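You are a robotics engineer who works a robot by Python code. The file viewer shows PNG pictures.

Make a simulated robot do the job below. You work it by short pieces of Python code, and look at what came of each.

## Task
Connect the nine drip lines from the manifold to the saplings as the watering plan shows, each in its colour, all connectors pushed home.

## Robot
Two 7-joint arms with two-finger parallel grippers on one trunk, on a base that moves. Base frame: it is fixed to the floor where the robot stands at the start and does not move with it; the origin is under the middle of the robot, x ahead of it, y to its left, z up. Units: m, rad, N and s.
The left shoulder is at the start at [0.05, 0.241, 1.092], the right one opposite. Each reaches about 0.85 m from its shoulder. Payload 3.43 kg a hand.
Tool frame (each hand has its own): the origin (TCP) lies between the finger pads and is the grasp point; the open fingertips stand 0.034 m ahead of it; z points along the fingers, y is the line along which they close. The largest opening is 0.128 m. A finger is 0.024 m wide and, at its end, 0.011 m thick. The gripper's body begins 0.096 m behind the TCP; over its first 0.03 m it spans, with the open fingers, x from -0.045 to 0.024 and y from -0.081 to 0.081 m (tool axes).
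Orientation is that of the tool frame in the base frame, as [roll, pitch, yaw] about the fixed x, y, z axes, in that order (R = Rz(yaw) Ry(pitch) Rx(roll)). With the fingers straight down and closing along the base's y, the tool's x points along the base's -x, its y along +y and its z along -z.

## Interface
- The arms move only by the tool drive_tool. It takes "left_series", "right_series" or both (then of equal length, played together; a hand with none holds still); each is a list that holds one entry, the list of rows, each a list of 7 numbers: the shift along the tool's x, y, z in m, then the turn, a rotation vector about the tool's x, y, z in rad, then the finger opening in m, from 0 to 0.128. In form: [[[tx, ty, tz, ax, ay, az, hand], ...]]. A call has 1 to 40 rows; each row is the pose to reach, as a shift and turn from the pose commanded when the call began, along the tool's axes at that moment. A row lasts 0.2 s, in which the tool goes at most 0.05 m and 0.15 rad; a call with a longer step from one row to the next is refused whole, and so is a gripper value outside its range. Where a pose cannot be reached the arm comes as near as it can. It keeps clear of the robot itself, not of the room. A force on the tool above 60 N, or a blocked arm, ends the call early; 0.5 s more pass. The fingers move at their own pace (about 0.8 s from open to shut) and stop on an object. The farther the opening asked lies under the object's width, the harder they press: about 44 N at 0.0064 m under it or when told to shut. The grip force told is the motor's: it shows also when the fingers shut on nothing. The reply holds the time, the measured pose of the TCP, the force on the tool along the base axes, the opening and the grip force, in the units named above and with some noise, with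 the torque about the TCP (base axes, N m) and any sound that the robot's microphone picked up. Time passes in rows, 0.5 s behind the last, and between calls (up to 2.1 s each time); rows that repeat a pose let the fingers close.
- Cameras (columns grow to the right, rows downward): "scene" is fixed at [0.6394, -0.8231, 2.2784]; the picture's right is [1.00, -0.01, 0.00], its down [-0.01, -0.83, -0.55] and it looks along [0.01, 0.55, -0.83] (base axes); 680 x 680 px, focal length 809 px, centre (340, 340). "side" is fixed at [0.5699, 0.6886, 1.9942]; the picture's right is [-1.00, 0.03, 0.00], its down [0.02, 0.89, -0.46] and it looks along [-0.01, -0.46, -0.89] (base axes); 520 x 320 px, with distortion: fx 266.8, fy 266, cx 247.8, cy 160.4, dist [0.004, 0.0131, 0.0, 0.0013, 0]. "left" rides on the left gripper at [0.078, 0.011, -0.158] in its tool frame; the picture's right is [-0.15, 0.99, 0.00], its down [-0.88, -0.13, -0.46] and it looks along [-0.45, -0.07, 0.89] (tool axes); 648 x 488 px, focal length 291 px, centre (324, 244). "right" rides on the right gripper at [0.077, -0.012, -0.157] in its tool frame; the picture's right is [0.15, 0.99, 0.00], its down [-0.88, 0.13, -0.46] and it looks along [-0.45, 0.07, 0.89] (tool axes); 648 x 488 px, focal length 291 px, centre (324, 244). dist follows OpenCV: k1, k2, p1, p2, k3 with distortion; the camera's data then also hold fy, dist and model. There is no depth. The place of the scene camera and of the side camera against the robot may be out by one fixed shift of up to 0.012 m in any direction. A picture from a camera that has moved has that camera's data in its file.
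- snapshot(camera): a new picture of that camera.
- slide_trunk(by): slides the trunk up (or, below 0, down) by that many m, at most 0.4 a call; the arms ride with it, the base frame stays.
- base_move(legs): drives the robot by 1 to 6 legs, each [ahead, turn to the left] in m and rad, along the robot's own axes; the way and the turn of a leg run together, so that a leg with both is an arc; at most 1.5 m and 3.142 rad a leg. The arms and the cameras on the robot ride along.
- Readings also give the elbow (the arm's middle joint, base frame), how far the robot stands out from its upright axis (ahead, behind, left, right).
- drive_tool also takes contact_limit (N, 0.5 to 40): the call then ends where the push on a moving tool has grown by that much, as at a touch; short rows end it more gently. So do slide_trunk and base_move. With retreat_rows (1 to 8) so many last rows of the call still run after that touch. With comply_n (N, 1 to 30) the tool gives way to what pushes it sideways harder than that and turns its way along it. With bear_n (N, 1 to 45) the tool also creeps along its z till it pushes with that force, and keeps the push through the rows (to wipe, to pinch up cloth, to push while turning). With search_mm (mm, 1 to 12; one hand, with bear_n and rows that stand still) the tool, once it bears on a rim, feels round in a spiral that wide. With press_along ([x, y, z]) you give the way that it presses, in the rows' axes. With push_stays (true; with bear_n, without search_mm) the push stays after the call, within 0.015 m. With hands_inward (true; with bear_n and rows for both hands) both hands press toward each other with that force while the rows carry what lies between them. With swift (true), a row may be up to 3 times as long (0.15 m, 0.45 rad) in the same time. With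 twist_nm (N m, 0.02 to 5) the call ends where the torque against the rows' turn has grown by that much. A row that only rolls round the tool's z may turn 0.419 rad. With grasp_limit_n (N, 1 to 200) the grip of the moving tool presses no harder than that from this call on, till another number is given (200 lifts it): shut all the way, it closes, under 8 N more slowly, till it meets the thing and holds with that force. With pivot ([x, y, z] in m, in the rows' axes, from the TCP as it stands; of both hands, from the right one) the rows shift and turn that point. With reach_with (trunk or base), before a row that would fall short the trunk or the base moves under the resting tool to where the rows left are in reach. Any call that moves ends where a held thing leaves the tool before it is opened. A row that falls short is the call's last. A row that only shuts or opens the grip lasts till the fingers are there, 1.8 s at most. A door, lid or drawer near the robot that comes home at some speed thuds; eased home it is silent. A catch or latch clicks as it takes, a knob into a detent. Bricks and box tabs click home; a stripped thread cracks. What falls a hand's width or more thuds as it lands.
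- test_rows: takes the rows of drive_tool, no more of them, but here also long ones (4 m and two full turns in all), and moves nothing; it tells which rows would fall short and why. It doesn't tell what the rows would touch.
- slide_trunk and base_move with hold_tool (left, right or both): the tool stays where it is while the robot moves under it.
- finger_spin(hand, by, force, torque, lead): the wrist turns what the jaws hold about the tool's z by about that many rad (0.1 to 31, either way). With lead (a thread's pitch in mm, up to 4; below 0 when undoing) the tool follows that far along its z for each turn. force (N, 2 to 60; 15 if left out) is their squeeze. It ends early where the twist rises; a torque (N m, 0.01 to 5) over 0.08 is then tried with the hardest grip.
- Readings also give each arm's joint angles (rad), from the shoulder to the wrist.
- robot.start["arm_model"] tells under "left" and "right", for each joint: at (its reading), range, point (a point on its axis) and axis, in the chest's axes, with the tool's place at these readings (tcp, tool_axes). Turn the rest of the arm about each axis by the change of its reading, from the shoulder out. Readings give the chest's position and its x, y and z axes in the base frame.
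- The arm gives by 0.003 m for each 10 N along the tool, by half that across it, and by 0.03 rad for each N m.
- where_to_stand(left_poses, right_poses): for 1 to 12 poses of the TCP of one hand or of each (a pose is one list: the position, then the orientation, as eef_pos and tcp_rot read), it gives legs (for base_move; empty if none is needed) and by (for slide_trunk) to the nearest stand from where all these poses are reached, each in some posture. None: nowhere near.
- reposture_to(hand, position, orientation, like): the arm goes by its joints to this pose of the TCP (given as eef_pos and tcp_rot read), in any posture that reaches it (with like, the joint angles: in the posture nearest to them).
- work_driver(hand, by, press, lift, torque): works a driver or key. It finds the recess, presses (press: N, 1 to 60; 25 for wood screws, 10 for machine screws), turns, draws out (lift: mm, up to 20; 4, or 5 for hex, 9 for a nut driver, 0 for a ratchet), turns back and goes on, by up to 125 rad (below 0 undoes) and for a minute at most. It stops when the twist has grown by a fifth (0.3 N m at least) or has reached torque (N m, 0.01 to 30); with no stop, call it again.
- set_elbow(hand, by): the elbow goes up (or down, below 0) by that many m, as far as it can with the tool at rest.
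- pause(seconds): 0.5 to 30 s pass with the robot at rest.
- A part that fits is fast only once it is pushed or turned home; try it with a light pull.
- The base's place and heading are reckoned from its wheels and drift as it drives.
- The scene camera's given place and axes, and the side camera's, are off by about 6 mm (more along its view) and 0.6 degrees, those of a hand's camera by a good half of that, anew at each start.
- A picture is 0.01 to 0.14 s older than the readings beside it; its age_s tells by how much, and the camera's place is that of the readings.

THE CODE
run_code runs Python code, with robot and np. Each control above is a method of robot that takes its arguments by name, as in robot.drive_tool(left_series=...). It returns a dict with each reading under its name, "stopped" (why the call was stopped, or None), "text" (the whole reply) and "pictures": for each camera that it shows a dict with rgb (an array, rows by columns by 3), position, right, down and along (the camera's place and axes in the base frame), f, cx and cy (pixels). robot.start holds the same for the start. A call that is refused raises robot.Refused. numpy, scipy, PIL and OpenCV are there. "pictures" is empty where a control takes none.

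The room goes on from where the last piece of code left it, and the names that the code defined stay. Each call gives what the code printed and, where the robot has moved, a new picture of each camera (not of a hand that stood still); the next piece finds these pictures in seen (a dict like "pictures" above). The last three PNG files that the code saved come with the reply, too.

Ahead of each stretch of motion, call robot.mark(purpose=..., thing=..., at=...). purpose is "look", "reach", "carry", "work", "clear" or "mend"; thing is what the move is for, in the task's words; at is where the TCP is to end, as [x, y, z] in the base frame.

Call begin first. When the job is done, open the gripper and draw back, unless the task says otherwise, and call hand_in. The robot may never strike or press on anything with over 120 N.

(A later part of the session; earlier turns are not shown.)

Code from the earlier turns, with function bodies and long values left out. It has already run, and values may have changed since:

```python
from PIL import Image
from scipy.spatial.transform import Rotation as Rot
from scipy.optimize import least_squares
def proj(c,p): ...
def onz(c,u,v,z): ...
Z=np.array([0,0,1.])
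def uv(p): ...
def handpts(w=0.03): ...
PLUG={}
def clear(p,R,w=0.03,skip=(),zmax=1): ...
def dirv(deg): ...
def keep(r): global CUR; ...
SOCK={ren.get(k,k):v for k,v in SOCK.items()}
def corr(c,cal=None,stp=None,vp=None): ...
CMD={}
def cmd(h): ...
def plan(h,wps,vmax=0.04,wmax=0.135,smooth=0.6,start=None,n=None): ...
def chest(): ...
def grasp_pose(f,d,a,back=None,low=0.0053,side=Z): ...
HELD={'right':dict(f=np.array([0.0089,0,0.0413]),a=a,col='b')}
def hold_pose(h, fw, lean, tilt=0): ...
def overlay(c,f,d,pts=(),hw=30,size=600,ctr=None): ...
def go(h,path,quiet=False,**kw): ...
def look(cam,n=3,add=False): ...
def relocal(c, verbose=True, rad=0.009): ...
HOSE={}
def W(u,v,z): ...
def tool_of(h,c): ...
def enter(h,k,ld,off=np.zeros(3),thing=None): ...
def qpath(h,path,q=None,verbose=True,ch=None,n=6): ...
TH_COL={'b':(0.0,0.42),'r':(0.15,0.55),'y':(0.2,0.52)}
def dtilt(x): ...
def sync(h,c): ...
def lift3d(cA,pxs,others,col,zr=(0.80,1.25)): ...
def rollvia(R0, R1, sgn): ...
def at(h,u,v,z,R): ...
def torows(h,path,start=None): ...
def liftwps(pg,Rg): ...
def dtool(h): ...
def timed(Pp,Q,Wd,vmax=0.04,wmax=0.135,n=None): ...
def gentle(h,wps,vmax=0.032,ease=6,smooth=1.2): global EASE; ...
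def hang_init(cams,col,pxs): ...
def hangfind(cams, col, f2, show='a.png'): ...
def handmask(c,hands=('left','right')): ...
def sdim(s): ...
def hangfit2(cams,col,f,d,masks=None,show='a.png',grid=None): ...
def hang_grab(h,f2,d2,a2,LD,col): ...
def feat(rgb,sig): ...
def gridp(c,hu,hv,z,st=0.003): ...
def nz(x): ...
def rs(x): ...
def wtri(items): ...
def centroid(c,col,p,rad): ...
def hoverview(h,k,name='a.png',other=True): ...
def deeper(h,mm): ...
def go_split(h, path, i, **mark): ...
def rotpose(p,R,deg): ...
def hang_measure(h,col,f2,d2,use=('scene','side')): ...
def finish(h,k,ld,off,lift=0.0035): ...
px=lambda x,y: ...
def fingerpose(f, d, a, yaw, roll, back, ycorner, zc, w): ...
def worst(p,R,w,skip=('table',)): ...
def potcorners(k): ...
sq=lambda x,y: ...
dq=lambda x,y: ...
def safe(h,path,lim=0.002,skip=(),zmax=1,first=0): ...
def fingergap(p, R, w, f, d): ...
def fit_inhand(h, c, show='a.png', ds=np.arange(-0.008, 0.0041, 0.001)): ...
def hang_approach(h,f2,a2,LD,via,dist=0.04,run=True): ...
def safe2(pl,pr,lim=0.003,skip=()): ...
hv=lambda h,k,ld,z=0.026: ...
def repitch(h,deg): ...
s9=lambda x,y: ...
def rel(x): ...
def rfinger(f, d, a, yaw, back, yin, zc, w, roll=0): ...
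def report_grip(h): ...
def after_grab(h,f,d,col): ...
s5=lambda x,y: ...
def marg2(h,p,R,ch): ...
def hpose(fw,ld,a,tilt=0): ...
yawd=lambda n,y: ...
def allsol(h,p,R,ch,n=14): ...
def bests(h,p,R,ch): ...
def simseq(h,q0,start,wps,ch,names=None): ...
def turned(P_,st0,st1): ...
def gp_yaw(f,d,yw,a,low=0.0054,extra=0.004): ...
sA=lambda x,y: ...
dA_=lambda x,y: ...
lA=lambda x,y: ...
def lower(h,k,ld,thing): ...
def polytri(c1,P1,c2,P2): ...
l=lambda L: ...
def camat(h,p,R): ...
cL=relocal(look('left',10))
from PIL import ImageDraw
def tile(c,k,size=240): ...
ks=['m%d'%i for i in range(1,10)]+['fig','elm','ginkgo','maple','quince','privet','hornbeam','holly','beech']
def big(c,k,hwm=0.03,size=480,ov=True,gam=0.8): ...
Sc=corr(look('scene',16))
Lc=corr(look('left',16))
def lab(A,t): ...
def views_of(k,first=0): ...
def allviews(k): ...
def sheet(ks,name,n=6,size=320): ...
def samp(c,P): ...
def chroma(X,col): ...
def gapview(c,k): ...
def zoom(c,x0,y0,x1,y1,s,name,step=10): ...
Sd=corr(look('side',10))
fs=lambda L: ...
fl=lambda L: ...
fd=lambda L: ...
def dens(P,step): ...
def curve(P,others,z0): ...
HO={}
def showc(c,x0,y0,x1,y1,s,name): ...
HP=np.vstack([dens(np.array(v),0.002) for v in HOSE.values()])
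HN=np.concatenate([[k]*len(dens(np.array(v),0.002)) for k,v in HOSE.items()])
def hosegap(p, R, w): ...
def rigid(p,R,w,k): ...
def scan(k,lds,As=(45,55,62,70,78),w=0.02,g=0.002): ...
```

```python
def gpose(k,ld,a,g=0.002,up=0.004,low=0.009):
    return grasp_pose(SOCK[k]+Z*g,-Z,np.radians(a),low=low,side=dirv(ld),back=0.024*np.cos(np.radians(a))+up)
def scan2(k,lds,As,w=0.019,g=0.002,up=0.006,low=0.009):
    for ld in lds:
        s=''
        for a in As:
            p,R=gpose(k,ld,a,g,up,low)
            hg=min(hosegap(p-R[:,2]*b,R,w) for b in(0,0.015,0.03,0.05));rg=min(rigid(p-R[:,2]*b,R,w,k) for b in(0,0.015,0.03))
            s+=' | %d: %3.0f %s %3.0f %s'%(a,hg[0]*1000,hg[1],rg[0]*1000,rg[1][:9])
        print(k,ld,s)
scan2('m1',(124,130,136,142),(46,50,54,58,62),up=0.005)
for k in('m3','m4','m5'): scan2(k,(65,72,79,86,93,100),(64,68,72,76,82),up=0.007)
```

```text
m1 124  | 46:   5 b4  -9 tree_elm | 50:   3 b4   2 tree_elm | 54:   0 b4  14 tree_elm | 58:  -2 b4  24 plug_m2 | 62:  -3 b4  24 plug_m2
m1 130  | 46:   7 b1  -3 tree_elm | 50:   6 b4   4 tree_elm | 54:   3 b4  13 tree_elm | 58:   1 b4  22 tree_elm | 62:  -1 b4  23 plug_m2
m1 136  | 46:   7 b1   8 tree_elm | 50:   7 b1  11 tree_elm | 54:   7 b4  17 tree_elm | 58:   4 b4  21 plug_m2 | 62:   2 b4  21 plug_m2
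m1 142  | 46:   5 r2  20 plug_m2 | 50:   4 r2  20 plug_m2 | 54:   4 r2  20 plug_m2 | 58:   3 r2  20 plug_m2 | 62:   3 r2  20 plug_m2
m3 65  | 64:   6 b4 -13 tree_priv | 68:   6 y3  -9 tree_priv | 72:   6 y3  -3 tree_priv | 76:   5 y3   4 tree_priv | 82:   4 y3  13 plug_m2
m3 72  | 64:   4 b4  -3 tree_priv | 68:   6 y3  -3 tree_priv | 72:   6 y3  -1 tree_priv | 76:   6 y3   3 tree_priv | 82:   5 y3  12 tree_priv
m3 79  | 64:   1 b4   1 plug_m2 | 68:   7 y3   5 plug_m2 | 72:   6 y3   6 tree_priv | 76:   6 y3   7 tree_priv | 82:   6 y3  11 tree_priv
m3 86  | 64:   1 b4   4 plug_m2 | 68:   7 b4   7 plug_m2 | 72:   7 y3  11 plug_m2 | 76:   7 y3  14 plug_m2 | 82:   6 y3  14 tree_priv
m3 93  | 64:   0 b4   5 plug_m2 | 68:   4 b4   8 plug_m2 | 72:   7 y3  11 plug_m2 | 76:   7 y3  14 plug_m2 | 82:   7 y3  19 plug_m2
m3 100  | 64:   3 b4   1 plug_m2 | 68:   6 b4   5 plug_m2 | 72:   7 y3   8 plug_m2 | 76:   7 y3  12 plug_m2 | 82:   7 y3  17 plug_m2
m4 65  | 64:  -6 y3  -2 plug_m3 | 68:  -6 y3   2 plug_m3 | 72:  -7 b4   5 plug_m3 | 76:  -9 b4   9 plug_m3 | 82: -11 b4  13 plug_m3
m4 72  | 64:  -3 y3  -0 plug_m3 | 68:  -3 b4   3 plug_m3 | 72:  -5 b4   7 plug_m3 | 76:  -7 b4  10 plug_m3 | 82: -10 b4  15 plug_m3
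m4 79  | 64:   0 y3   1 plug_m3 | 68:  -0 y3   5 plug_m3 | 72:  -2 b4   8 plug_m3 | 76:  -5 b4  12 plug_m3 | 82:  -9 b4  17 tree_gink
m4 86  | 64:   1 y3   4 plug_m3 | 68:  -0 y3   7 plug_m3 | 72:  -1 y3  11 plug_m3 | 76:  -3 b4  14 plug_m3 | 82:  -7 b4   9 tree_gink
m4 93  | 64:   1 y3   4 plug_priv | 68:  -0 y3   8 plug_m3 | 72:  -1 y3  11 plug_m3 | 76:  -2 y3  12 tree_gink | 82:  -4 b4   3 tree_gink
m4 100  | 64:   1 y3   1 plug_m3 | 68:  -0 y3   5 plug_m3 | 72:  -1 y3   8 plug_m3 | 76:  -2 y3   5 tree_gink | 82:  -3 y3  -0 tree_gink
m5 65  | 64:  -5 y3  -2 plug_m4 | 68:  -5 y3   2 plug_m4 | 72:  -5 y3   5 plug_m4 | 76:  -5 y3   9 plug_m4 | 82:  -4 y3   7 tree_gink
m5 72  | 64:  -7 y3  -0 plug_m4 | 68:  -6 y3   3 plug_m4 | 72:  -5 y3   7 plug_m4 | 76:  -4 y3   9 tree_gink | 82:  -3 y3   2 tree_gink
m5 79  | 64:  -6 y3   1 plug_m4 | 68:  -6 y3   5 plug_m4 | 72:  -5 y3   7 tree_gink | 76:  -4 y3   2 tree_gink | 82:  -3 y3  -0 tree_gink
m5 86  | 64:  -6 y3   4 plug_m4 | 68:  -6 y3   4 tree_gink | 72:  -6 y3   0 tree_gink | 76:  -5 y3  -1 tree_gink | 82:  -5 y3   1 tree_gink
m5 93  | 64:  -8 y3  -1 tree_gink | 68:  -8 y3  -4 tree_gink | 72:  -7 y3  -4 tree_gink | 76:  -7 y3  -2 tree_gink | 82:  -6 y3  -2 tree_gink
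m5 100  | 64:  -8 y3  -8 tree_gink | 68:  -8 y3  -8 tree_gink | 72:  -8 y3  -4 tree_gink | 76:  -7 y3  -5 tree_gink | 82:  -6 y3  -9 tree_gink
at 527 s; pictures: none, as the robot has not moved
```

```python
print(TH_COL)
MEND={'m1':(139,53,0.0028,0.005),'m3':(88,74,0.0012,0.007),'m4':(88,72,0.0024,0.007),'m5':(72,73,0.0013,0.007),'ginkgo':(135,62,0.0018,0.005),'m9':(179,62,0.0057,0.004)}
def gp(k,b=0):
    p,R=gpose(k,*MEND[k]);return p-R[:,2]*b,R
def gate(h,path,k,k0=None,lim=0.004):
    sk=tuple(HOSE)+('manifold','table')+tuple(x+y for x in('plug_','cube_') for y in(k,k0) if y)
    hg=[hosegap(p,R,max(w,0.012)) for p,R,w in path];i=int(np.argmin([x[0] for x in hg]));print('hose gap %.3f %s at row %d'%(*hg[i],i))
    o=qpath(h,path,n=3);return safe(h,path,lim,skip=sk) and o[:,8].min()>0.01
wps=[]
for k in MEND: wps+=[[gp(k,0.09),gp(k)],gp(k,0.09)]
simseq('left',np.array(CUR['left_joint angles']),cmd('left'),wps,chest(),[k+s for k in MEND for s in('',' out')])
pa=plan('left',[(*gp('m1',0.11),0.03),(*gp('m1',0.03),0.021)],vmax=0.035)
print(gate('left',pa,'m1'))
```

```text
{'b': (0.0, 0.42), 'r': (0.2, 0.55), 'y': (0.2, 0.52)}
code9:21: RuntimeWarning: invalid value encountered in divide
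  ab=b-a;t=np.clip((p-a)@ab/(ab@ab),0,1);return np.linalg.norm(p-a-t[:,None]*ab,axis=1)-r
   m1 [ 1.27  1.32 -1.67  1.94  1.19 -0.6   0.25] err 0.000 clr 0.093 marg 0.15 j4
   m1 out [ 1.3   1.56 -1.51  2.14  1.39 -0.75  0.1 ] err 0.000 clr 0.103 marg 0.37 j4
   m3 [ 1.29  0.79 -1.44  1.45  1.58 -1.28 -0.79] err 0.000 clr 0.107 marg 0.40 j4
   m3 out [ 1.43  0.86 -1.37  1.5   1.67 -1.45 -0.79] err 0.000 clr 0.121 marg 0.55 j6
   m4 [ 1.28  0.7  -1.42  1.41  1.57 -1.27 -0.74] err 0.000 clr 0.111 marg 0.57 j6
   m4 out [ 1.41  0.78 -1.36  1.48  1.66 -1.43 -0.73] err 0.000 clr 0.123 marg 0.58 j6
   m5 [ 1.31  0.5  -1.43  1.22  1.6  -1.35 -1.02] err 0.000 clr 0.105 marg 0.54 j6
   m5 out [ 1.45  0.57 -1.38  1.26  1.69 -1.5  -1.02] err 0.000 clr 0.115 marg 0.51 j6
   ginkgo [ 1.35  0.93 -1.61  2.44  0.91 -1.25  1.01] err 0.015 clr 0.063 marg 0.03 j4
   ginkgo out [ 1.74  1.01 -1.64  2.48  1.36 -1.26  0.93] err 0.028 clr 0.062 marg 0.03 j4
   m9 [ 1.42 -0.12 -1.73  1.11  1.   -1.33  1.54] err 0.018 clr 0.051 marg 0.03 j4
   m9 out [ 1.54 -0.08 -1.63  1.34  1.06 -1.53  1.63] err 0.000 clr 0.084 marg 0.29 j2
hose gap 0.005 r2 at row 9
[[ 0.    2.03  1.69 -1.3   2.35  1.87 -1.63  0.39  0.    0.14]
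 [ 5.    1.63  1.69 -1.6   2.28  1.51 -0.99  0.13  0.    0.19]
 [10.    1.3   1.4  -1.65  2.02  1.25 -0.65  0.21  0.    0.11]] maxerr 0.0 minclear 0.113
11 rows; least clearance 0.019 tree_elm at row 10
True
at 527 s; pictures: scene, side
```

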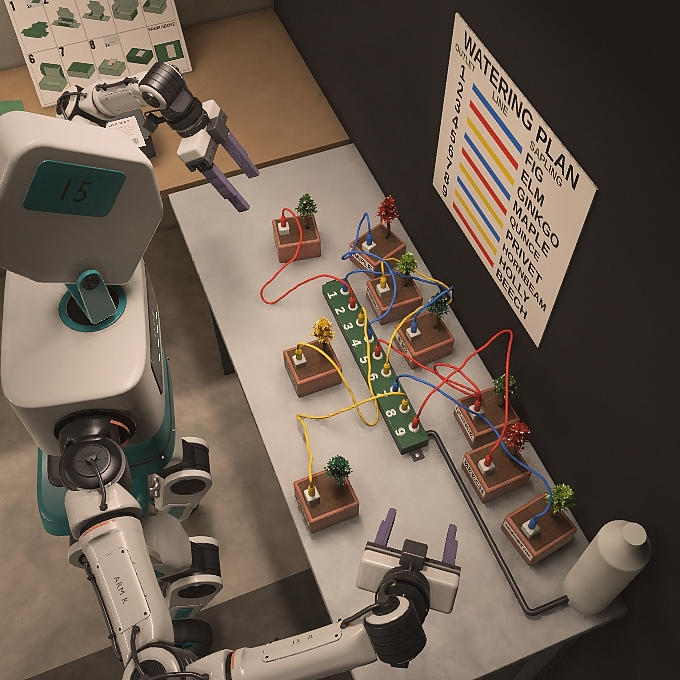

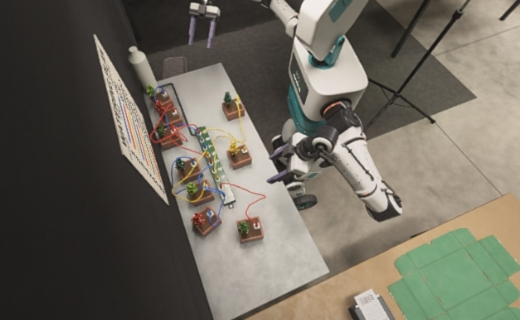

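```python
for k,v in HO.items(): HOSE[k]=list(v[:-1:2])+[v[-1]]
def sight(h,k,d0=-Z,show='a.png',fit=True):
    c=corr(look(h,5));g=MEND[k][2];ft=SOCK[k]+Z*g
    f,d=hangfit2([c],PLUG[k],ft,d0,show=None,grid=[(i*.002,j*.002,0,0,0,0) for i in range(-2,3) for j in range(-2,3)])
    o=c['position'];r_=f-d*0.012-o;r_/=np.linalg.norm(r_);e=ft-d0*0.012-o;sh=e-(e@r_)*r_
    p,R=tool_of(h,c);CMD[h]=(p+sh,R);c2=dict(c,position=o+sh);print('shift',(uv(sh)*1000).round(1))
    Image.fromarray(np.hstack([overlay(c2,ft,d0,[SOCK[k]],hw=36,size=500),big(c2,k,ov=False,size=500)])).save(show);return c2
if gate('left',pa,'m1'):
    robot.mark(purpose='mend',thing='blue drip line connector at outlet 1, not fully home',at=gp('m1')[0].tolist())
    r=go('left',pa)
    c1=sight('left','m1');print(gapview(c1,'m1'))
```

```text
hose gap 0.005 r2 at row 9
[[ 0.    2.03  1.69 -1.3   2.35  1.87 -1.63  0.39  0.    0.14]
 [ 5.    1.63  1.69 -1.6   2.28  1.51 -0.99  0.13  0.    0.19]
 [10.    1.3   1.4  -1.65  2.02  1.25 -0.65  0.21  0.    0.11]] maxerr 0.0 minclear 0.113
11 rows; least clearance 0.019 tree_elm at row 10
left t 530.8 uvz [0.6847 0.0501 0.8964] err [-0.5  1.2 -0.3] 0.003 F [-0.6  0.   0. ] w 0.0208 gf 0.0 q [ 1.58  1.39 -1.96  2.02  1.25 -0.59  0.24] cz 1.1959 []
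f [0.7138 0.0237 0.8362] d [-0.0185 -0.0255 -0.9995] scale 1.03 err 0.01
shift [-0.8  0.6 -1.5]
(array([1.8, 1.8, 2.2]), np.float64(36.59333546120985), np.float64(0.012200000000000013))
at 531 s; pictures: scene, left, side, a.png
```

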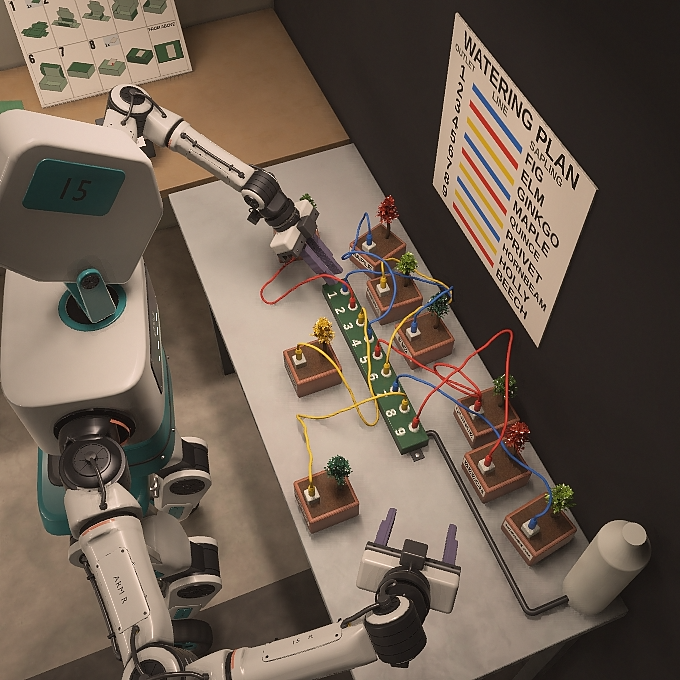

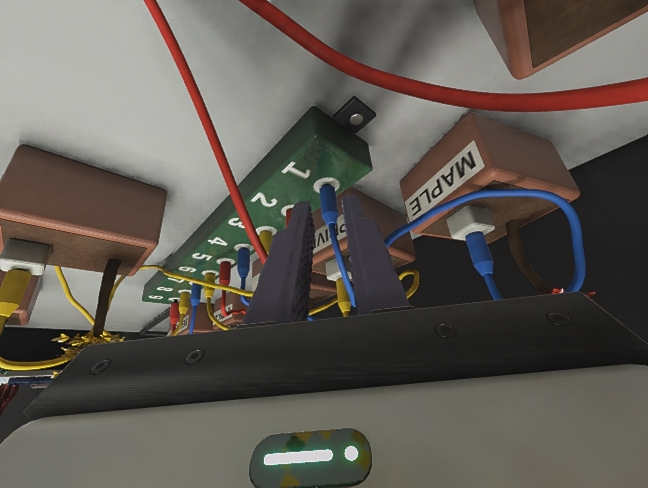

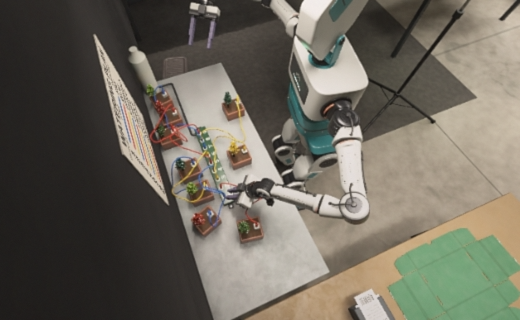

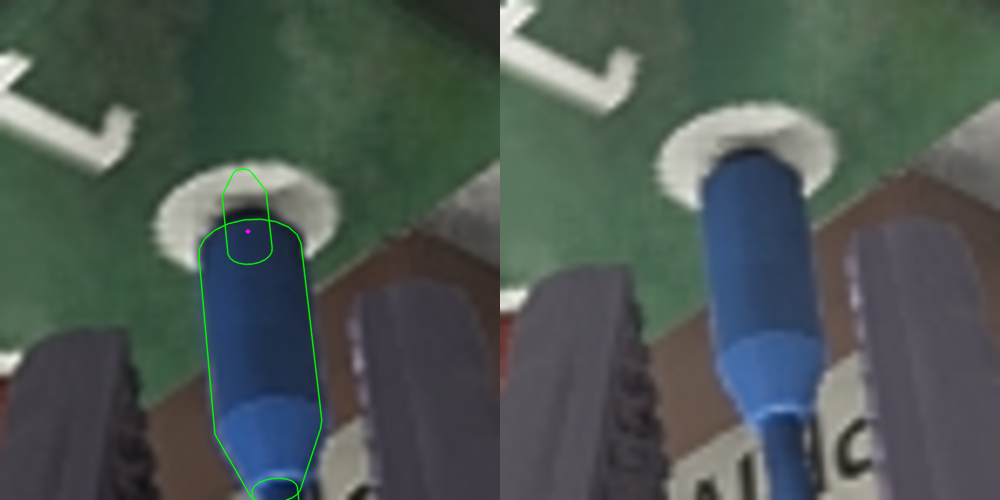

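```python
def repress(h,k,w=0.02,deep=0.0065,lift=0.0007,approach=True):
    g=MEND[k][2];p,R=gp(k);path=[]
    if approach:
        path=plan(h,[(p,R,w)],vmax=0.012)
        if not gate(h,path,k): return
    else: p,R=cmd(h)
    path+=[(p,R,0),(p,R,0)]
    D=g+deep;zs=list(-np.linspace(0,D,int(np.ceil(D/0.0028))+1)[1:])+[-D,-g-0.003,-g-0.0005]+[-g+lift]*3
    r=go(h,path+[(p+Z*z,R,0) for z in zs],contact_limit=30)
    return r
def ringfit(c,k):
    # shift the view so that the white ring's near and side edges fit, then measure the gap
    S_=SOCK[k];d=c['position']-S_;n=d*[1,1,0];n/=np.linalg.norm(n);t=np.cross(Z,n);A=[];b=[]
    for an in np.linspace(-1.2,1.2,9):
        e=n*np.cos(an)+t*np.sin(an);ss=np.arange(0.0075,0.018,0.0001);y=samp(c,S_+np.outer(ss,e))[:,0];hi=y[ss<0.012].max();lo=np.median(y[ss>0.015]);i=np.where(y>(hi+lo)/2)[0]
        if hi-lo>25 and i[-1]<len(ss)-8: A.append([np.cos(an),np.sin(an)]);b.append(ss[i[-1]]-0.0109)
    if len(A)<3:return c
    x=least_squares(lambda x:(np.array(A)@x-b)*1000,[0,0],loss='soft_l1',f_scale=0.2,x_scale=1e-3).x;return dict(c,position=c['position']-n*x[0]-t*x[1])
def gapnow(h,k,name='a.png'):
    c=corr(look(h,6));c=ringfit(c,k) if k[1:].isdigit() else c;print('gap',gapview(c,k))
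    Image.fromarray(np.hstack([big(c,k,ov=False,size=600,gam=0.7),big(c,k,size=600,gam=0.7)])).save(name);return c
print('before',gapview(ringfit(c1,'m1'),'m1'))
r=repress('left','m1');c=gapnow('left','m1')
Image.fromarray(np.hstack([big(c1,k,hwm=0.04,ov=False,size=450,gam=0.7) for k in('maple','m4','m5','privet')]+[np.array(Image.fromarray(np.clip(c1['rgb'],0,255).astype(np.uint8)[230:330,0:100]).resize((450,450),Image.BICUBIC))])).save('b.png')
```

```text
before (array([2.8, 2.8, 3.2]), np.float64(36.775029835193926), np.float64(0.01090000000000001))
hose gap 0.006 r2 at row 0
[[ 0.    1.51  1.38 -1.9   2.    1.24 -0.59  0.24  0.    0.11]
 [ 1.    1.45  1.34 -1.85  1.98  1.21 -0.58  0.26  0.    0.1 ]
 [ 3.    1.35  1.31 -1.77  1.94  1.19 -0.58  0.27  0.    0.09]] maxerr 0.0 minclear 0.093
4 rows; least clearance 0.018 tree_elm at row 0
left t 535.4 uvz [0.6985 0.0359 0.8696] err [-0.3 -1.2 -1.1] 0.006 F [ 1.   1.8 -0.4] w 0.0102 gf 44.2 q [ 1.51  1.29 -1.96  1.95  1.16 -0.54  0.33] cz 1.1958 []
gap None
at 535 s; pictures: scene, left, side, a.png
```

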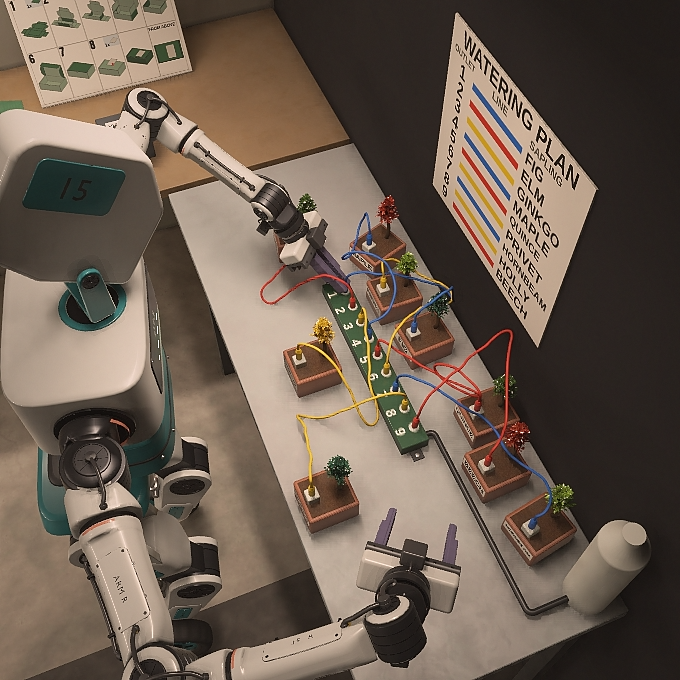

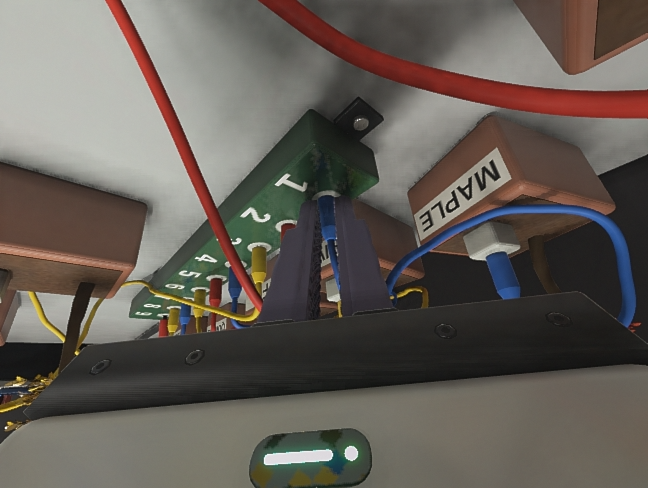

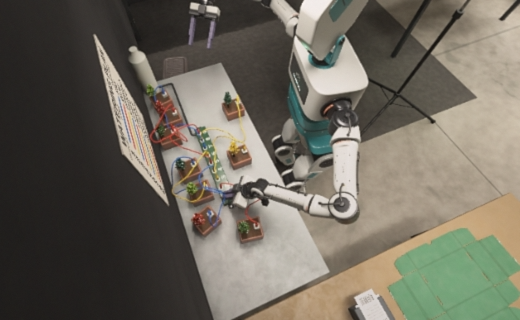

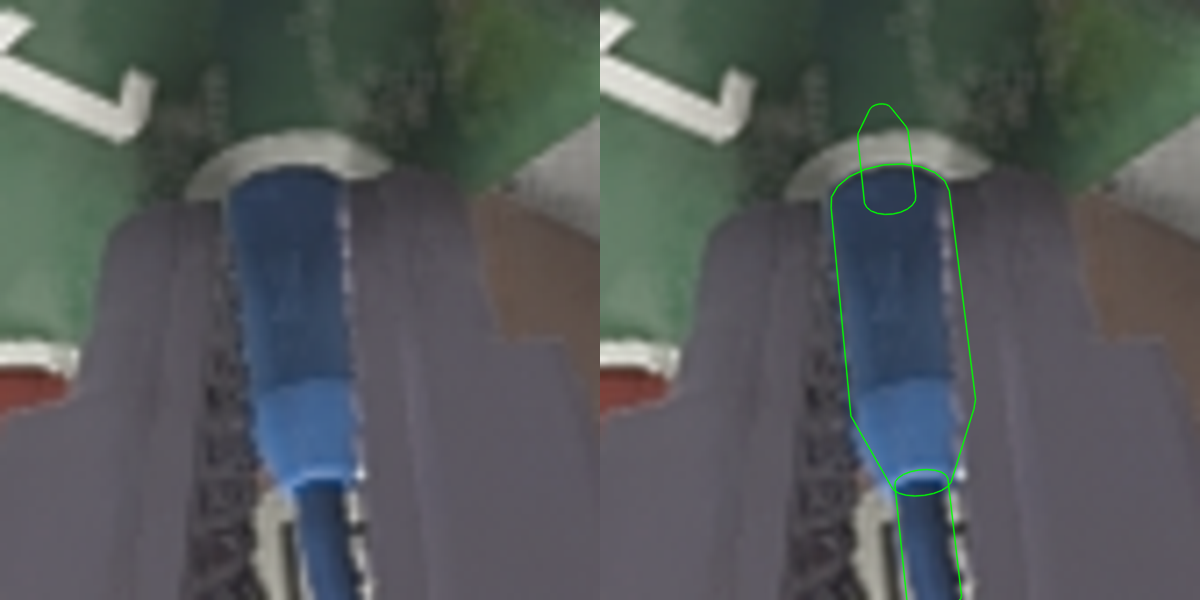

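```python
p,R=cmd('left');pS=p-Z*0.0007
robot.mark(purpose='work',thing='light pull on the blue connector at outlet 1',at=p.tolist())
r=go('left',[(p+Z*z,R,0) for z in(0.001,0.0018,0.0024,0.0024,0.0024)]);c=gapnow('left','m1')
Image.fromarray(np.hstack([big(c1,k,hwm=0.04,ov=False,size=450,gam=0.7) for k in('maple','m4','m5','privet')]+[np.array(Image.fromarray(np.clip(c1['rgb'],0,255).astype(np.uint8)[230:330,0:100]).resize((450,450),Image.BICUBIC))])).save('c.png')
```

```text
left t 536.4 uvz [0.6987 0.035  0.8699] err [-0.1 -2.  -3.2] 0.011 F [ 0.9  2.4 -0.8] w 0.0102 gf 43.7 q [ 1.52  1.29 -1.96  1.95  1.17 -0.55  0.32] cz 1.1959 []
gap None
at 536 s; pictures: scene, side, a.png
```

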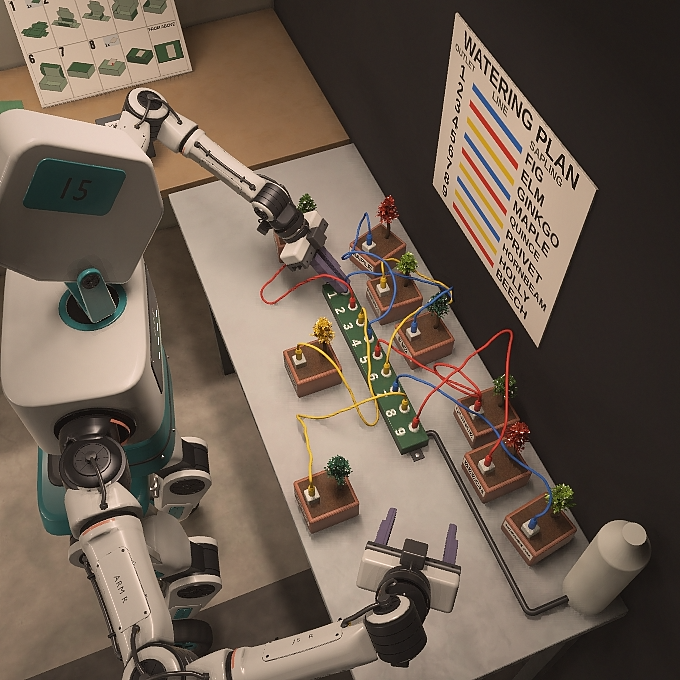

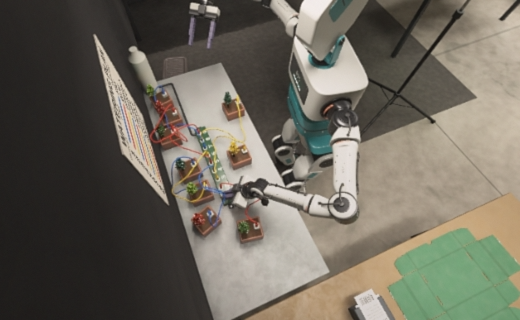

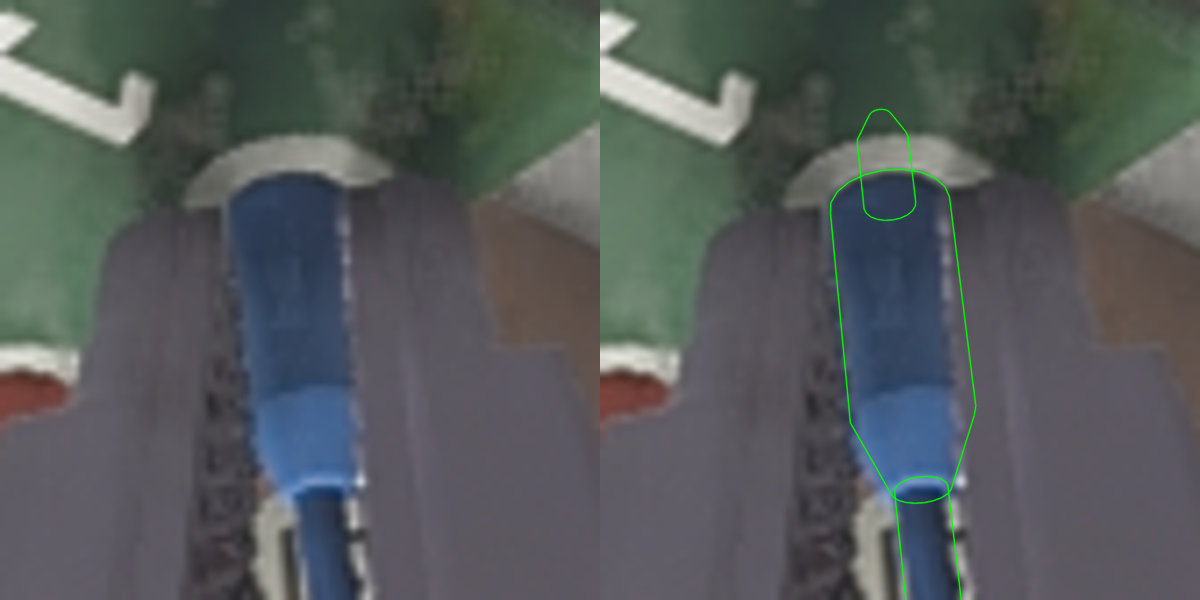

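```python
p,R=cmd('left')
r=go('left',[(p+Z*z,R,0) for z in(0.001,0.002,0.002,0.002)]);c=gapnow('left','m1')
print(r['text'][:1200])
try:
    T=[big(c1,k,hwm=0.04,ov=False,size=450,gam=0.7) for k in('maple','m4','m5','privet')];print([t.shape for t in T])
    T.append(np.array(Image.fromarray(np.clip(c1['rgb'],0,255).astype(np.uint8)[230:330,0:100]).resize((450,450),Image.BICUBIC)))
    Image.fromarray(np.vstack([np.hstack(T[:3]),np.hstack(T[2:])])).save('b.png');print('saved')
except BaseException as e: print('ERR',repr(e))
```

```text
left t 537.3 uvz [0.6999 0.0352 0.8725] err [ 1.1 -1.8 -2.6] 0.015 F [-0.1  3.9  0.4] w 0.0102 gf 44.0 q [ 1.52  1.29 -1.96  1.95  1.17 -0.56  0.33] cz 1.195 []
gap None
time_s: 537.3
left_eef_pos: [0.6394, 0.2822, 0.8725]
left_tcp_rot: [3.132, 0.633, 2.79]
left_contact_force: [-1.5, 3.6, 0.4]
left_mean force: [-2.12, 3.57, -0.07]
left_ft_torque: [0.19, 0.2, 0.04]
left_gripper_width: 0.0102
left_finger_force: 44.0
left_joint angles: [1.52, 1.286, -1.958, 1.948, 1.171, -0.56, 0.326]
left_elbow: [0.2587, 0.4501, 1.1829]
right_eef_pos: [0.7537, -0.3994, 1.1274]
right_tcp_rot: [3.139, 0.875, -1.863]
right_contact_force: [0.0, -0.7, 0.5]
right_mean force: [-0.27, -0.3, -0.09]
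right_ft_torque: [0.0, 0.05, -0.05]
right_gripper_width: 0.0802
right_finger_force: 0.2
right_joint angles: [1.456, 1.375, -1.159, 1.429, -0.883, 1.401, 2.122]
right_elbow: [0.4184, -0.6114, 1.195]
left joints allow a turn about the tool's z of: [3.491, -2.618]
trunk travel left (down, up): [-0.365, 0.036]
robot x, y, heading: [0.1981, -0.1034, 0.169]
stands out: [0.559, 0.28, 0.6, 0.606]
chest position: [0.1997, -0.1019, 1.195]
chest axes: [[0.9853, 0.1707, -0.0004], [-0.1707, 0.9853, -0.0006], [0.0003, 0.0007, 1.0]]
[(450, 450, 3), (450, 450, 3), (450, 450, 3), (450, 450, 3)]
saved
at 537 s; pictures: scene, side, a.png, b.png
```

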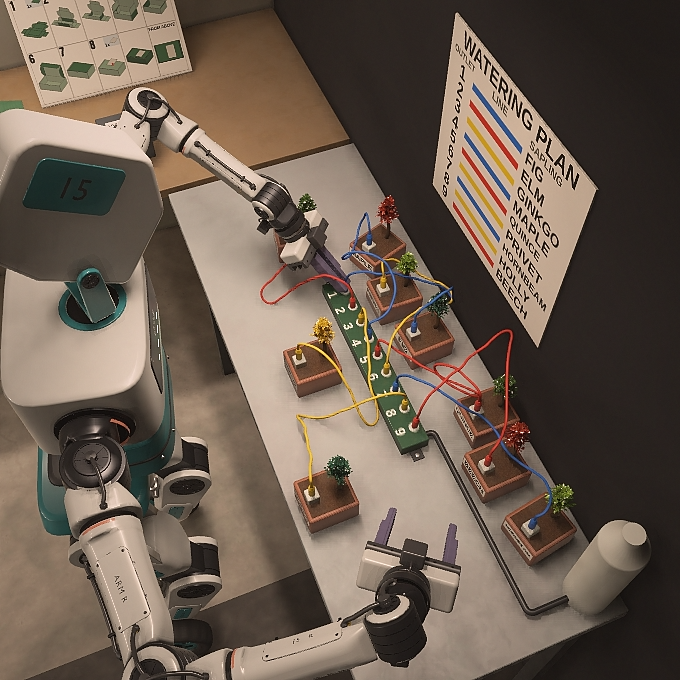

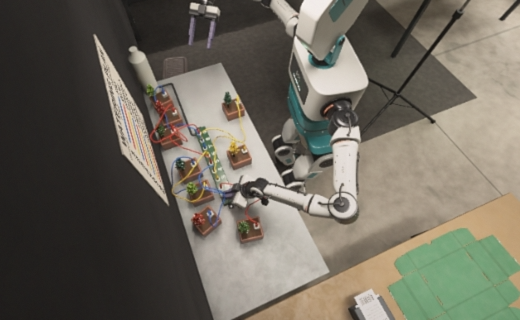

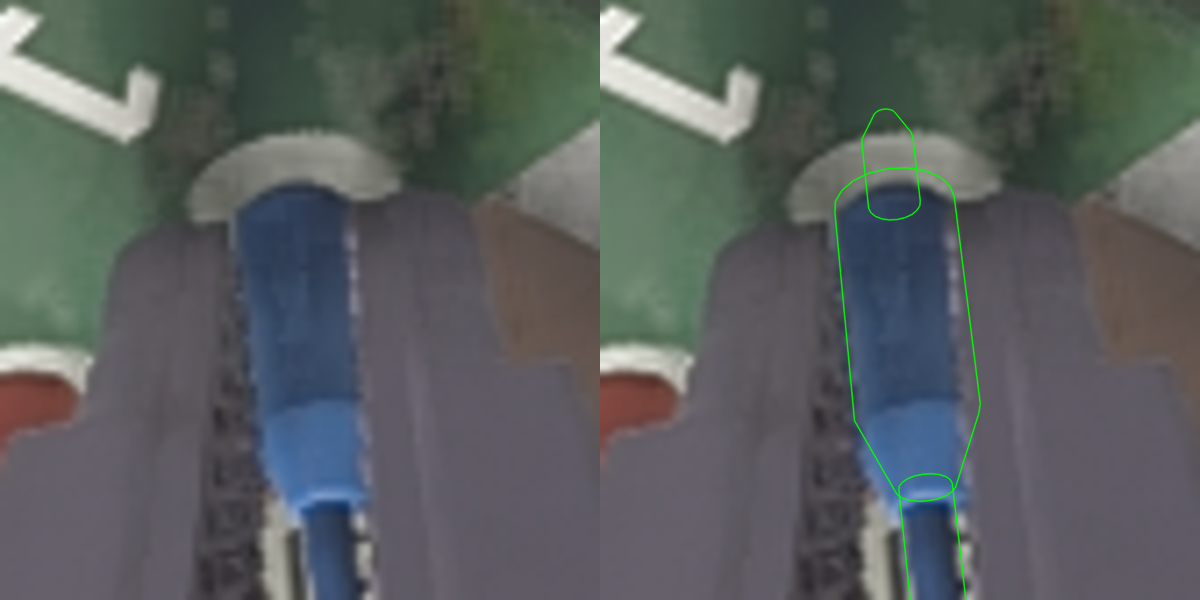

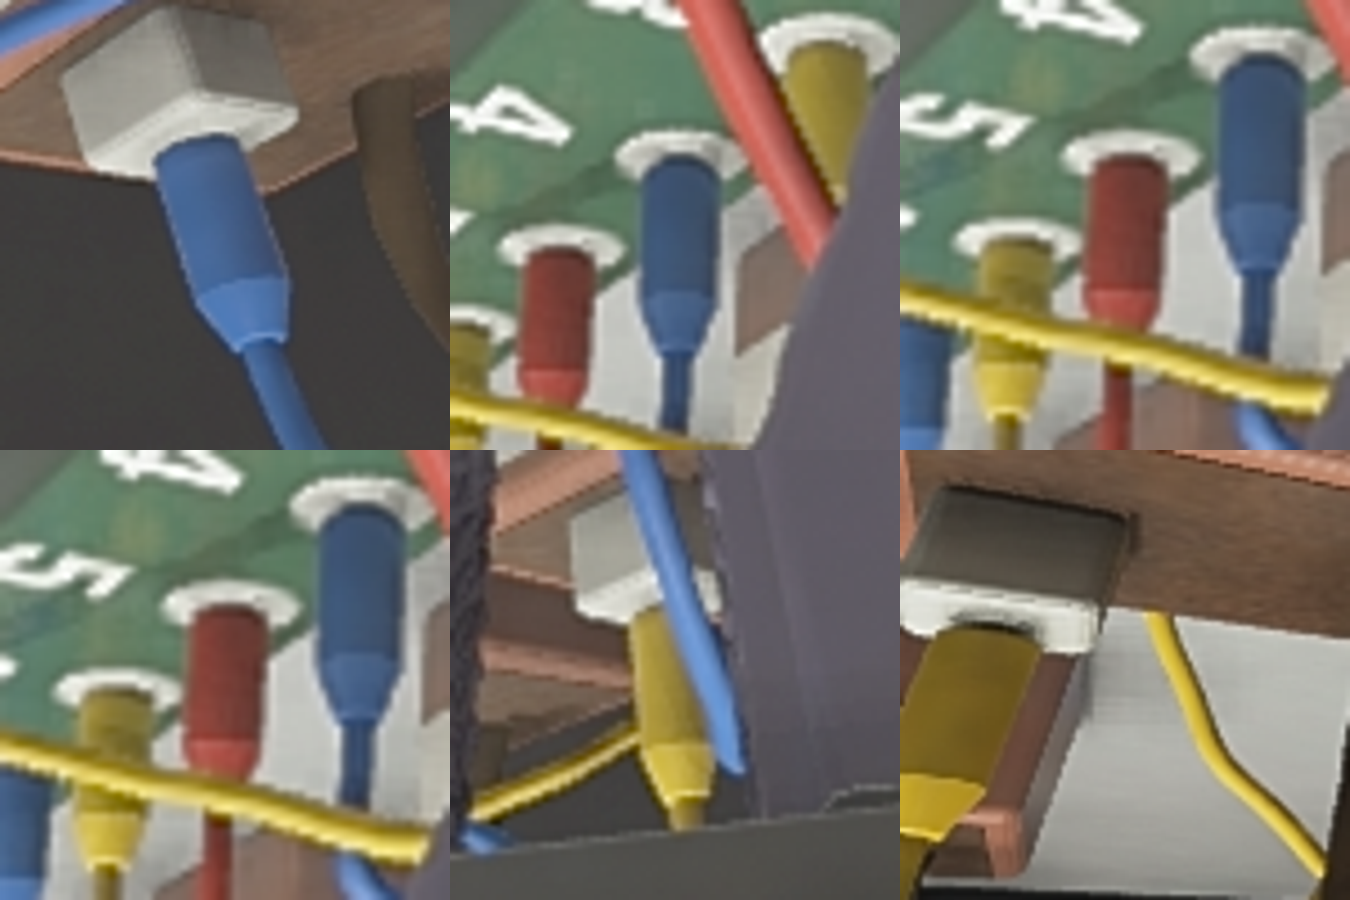

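```python
def setheld(h,c,k,g,d=-Z):
    p,R=tool_of(h,c);ft=R.T@(SOCK[k]+Z*g-p);dt=R.T@d;print('in hand',(ft*1000).round(1),np.degrees(np.arctan2(dt[2],dt[0])).round(1),'side tilt',np.degrees(dt[1]).round(1))
    HELD[h]=dict(f=ft*[1,0,1]+[0,0.0005*(h=='right'),0],a=np.arctan2(dt[2],dt[0]),col=PLUG[k]);report_grip(h)
setheld('left',c,'m1',0.002)
p,R=cmd('left');ph,Rh,_=hv('left','m1',139,0.019);print(uv(ph-p)*1000,Rot.from_matrix(Rh@R.T).magnitude())
path=[(p+Z*0.004,R,0),(p+Z*0.010,R,0),(np.r_[(p+(ph-p)*0.6)[:2],ph[2]-0.002],Rh,0),(ph,Rh,0)]
if gate('left',path,'m1'):
    robot.mark(purpose='mend',thing='lift the loose blue connector clear of outlet 1',at=ph.tolist())
    r=go('left',path);PLUG.pop('m1')
    cL,Sc,cR=hoverview('left','m1')
```

```text
in hand [ 7.9  0.  42.7] 53.8 side tilt -0.3
front corner behind face 4.6 off axis 8.4
low corner behind face 18.8 off axis -11.0
[ 1.6842 -1.464  13.6632] 0.01366928852649709
hose gap 0.002 b1 at row 3
[[ 0.    1.48  1.31 -1.89  1.96  1.2  -0.57  0.29  0.    0.1 ]
 [ 1.    1.44  1.32 -1.83  1.97  1.21 -0.6   0.27  0.    0.1 ]
 [ 3.    1.38  1.32 -1.74  1.96  1.23 -0.64  0.25  0.    0.1 ]] maxerr 0.0 minclear 0.097
4 rows; least clearance 0.021 tree_elm at row 0
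left t 538.5 uvz [0.7007 0.0321 0.8895] err [ 0.2 -3.4  0.8] 0.003 F [0.1 0.2 0.2] w 0.0102 gf 44.3 q [ 1.64  1.29 -2.03  1.96  1.25 -0.59  0.3 ] cz 1.1924 ['heard: pop']
left 1 {'m1': (-1.5, -0.4)}
relocal left 1 [ 0.5  0.6  0.2  0.5 -0.7  0.8] res 0.04
f-sock [-0.0494 -2.8152 20.3693] dir [-0.0018  0.0015 -1.    ]
relocal right 1 [ 0.  -0.  -0.  -0.  -0.  -0.1] res 0.0
at 539 s; pictures: scene, left, side, a.png
```

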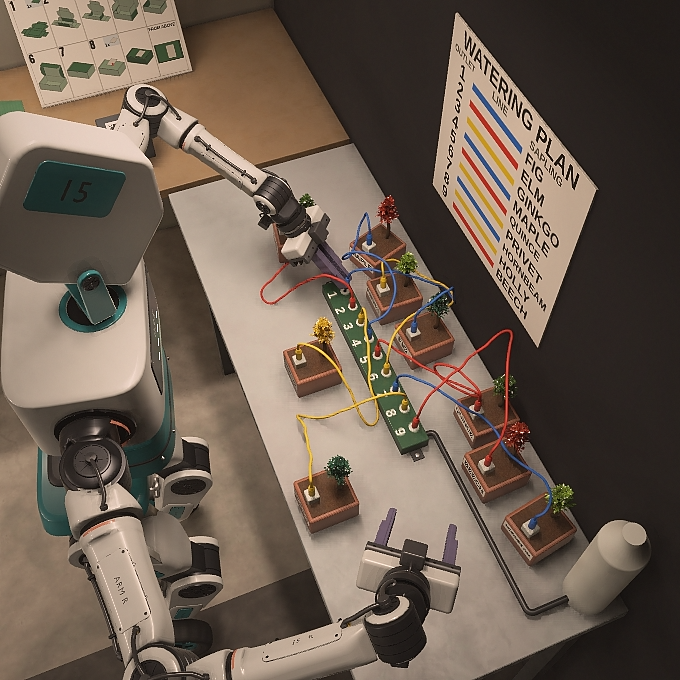

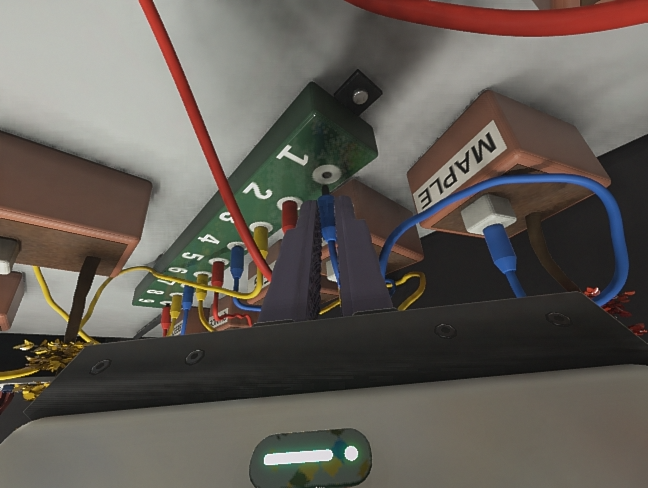

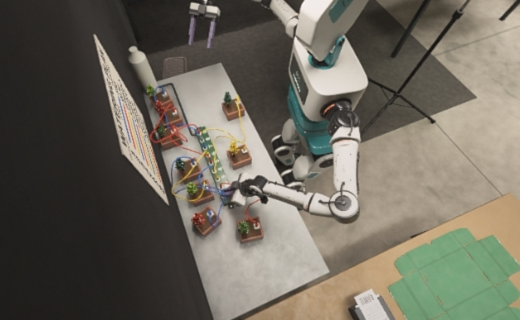

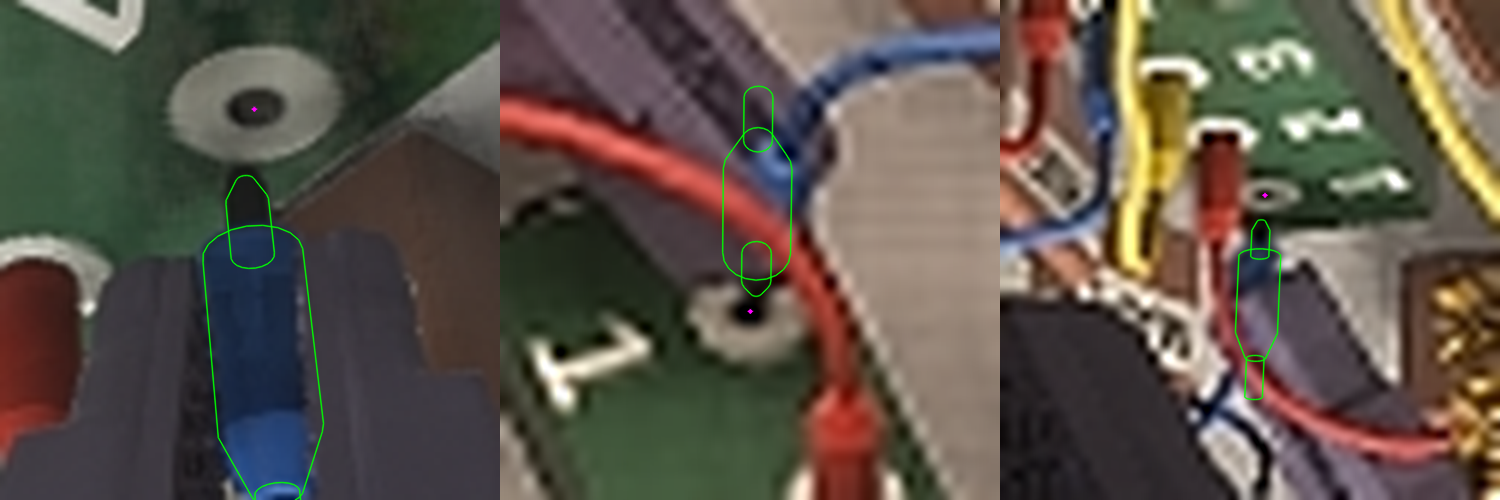

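```python
deeper('left',1.6);HELD['left']['f']=HELD['left']['f']+dtool('left')*0.0007;report_grip('left')
def views3(h,k,c,Sc,co):
    p,R=tool_of(h,c);fw=p+R@HELD[h]['f'];dw=R@dtool(h);print('f-sock',(uv(fw-SOCK[k])*1000).round(1))
    br=lambda c,g:dict(c,rgb=np.clip(255*(np.clip(c['rgb'],0,255)/255.)**g,0,255).astype(np.uint8))
    T=[overlay(br(c,.65),fw,dw,[SOCK[k]],hw=36,size=600),overlay(br(Sc,.8),fw,dw,[SOCK[k]],hw=15,size=600)]
    if co is not None:T.append(overlay(br(co,.7),fw,dw,[SOCK[k]],hw=14,size=600))
    Image.fromarray(np.hstack(T)).save('a.png')
cR=relocal(look('right',12));Sc=corr(look('scene',12));views3('left','m1',cL,Sc,cR)
```

```text
front corner behind face 6.2 off axis 9.7
low corner behind face 20.4 off axis -9.7
relocal right 1 [ 0.  -0.  -0.  -0.  -0.  -0.1] res 0.0
f-sock [ 0.9 -3.7 18.7]
at 539 s; pictures: a.png
```

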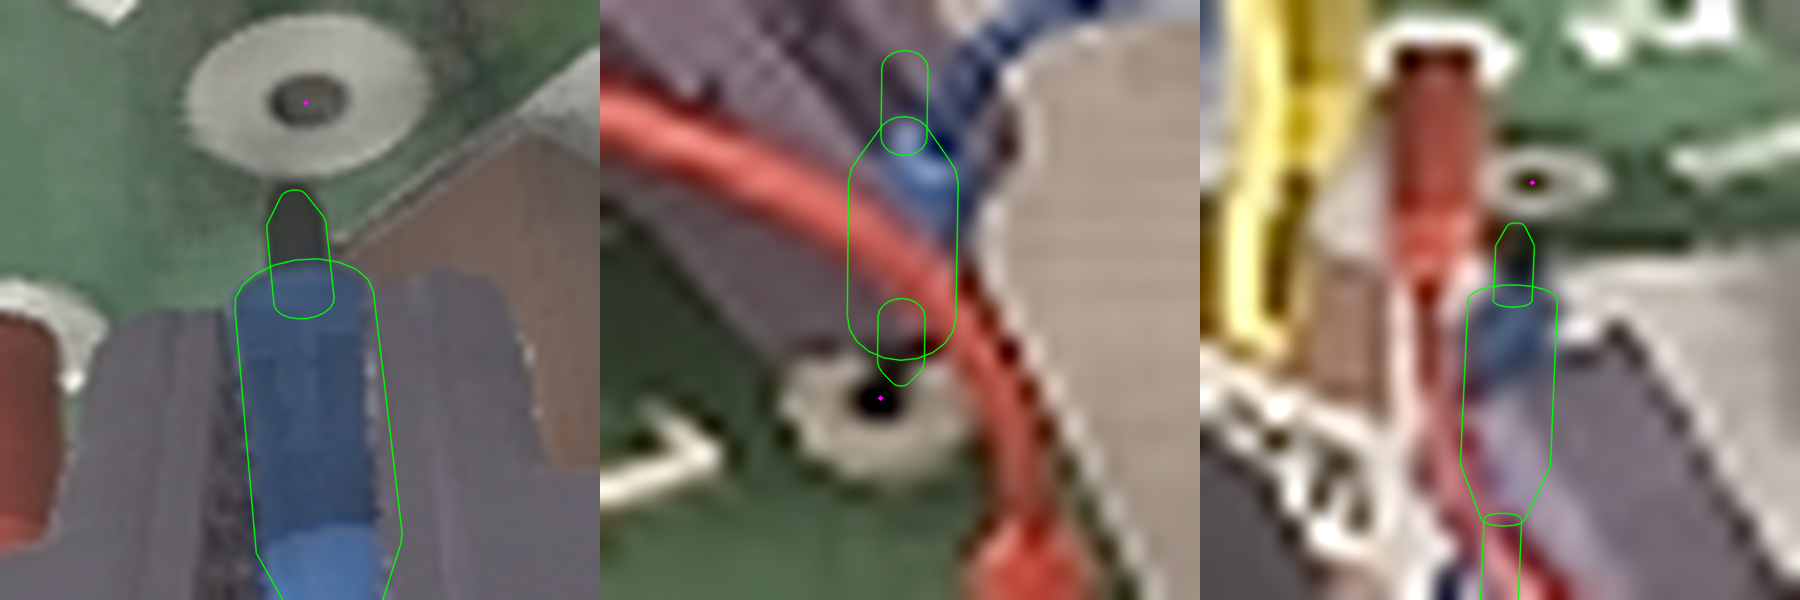

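```python
repitch('left',-3);sync('left',cL)
def depth(h,k):
    c=corr(look(h,4));c=ringfit(c,k);p,R=tool_of(h,c);fw=p+R@HELD[h]['f'];print('f-sock',(uv(fw-SOCK[k])*1000).round(1),'mean F',uv(np.array(CUR.get(h+'_mean force',CUR[h+'_contact_force']))).round(1));return c
pi_,Ri=hold_pose('left',SOCK['m1'],139);T=[]
if gate('left',[(pi_+Z*z,Ri,0) for z in(0.015,0.007,0)],'m1'):
    r,pi_,Ri=enter('left','m1',139,thing='blue drip line into outlet 1');c=depth('left','m1');T.append(big(c,'m1',size=450,gam=.7))
    if not r['stopped'] and r['left_contact_force'][2]<4.5:
        r=go('left',[(pi_+Z*z,Ri,0) for z in(0.003,0.0015,0.0015,0.0015)]);c=depth('left','m1');T.append(big(c,'m1',size=450,gam=.7))
Image.fromarray(np.hstack(T)).save('a.png')
```

```text
hose gap 0.003 b1 at row 0
[[ 0.    1.54  1.34 -1.96  1.98  1.19 -0.52  0.3   0.    0.1 ]
 [ 1.    1.47  1.34 -1.9   1.97  1.17 -0.52  0.3   0.    0.09]
 [ 2.    1.41  1.33 -1.85  1.96  1.15 -0.51  0.3   0.    0.09]] maxerr 0.0 minclear 0.089
3 rows; least clearance 0.017 tree_elm at row 2
left t 540.3 uvz [0.6992 0.038  0.8745] err [ 1.7 -0.2 -0.7] 0.011 F [ 1.1 -0.7  2.2] w 0.0111 gf 43.5 q [ 1.57  1.32 -2.03  1.97  1.13 -0.47  0.36] cz 1.1924 []
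f-sock [0.9 0.4 6. ] mean F [ 1.1 -0.7  2.2]
left t 541.2 uvz [0.6975 0.0384 0.8737] err [0.  0.2 2. ] 0.016 F [-0.1 -2.2  5.8] w 0.0102 gf 43.9 q [ 1.56  1.32 -2.04  1.96  1.13 -0.46  0.35] cz 1.1924 []
f-sock [ 0.5 -0.5  4.1] mean F [-0.1 -1.7  6. ]
at 541 s; pictures: scene, left, side, a.png
```

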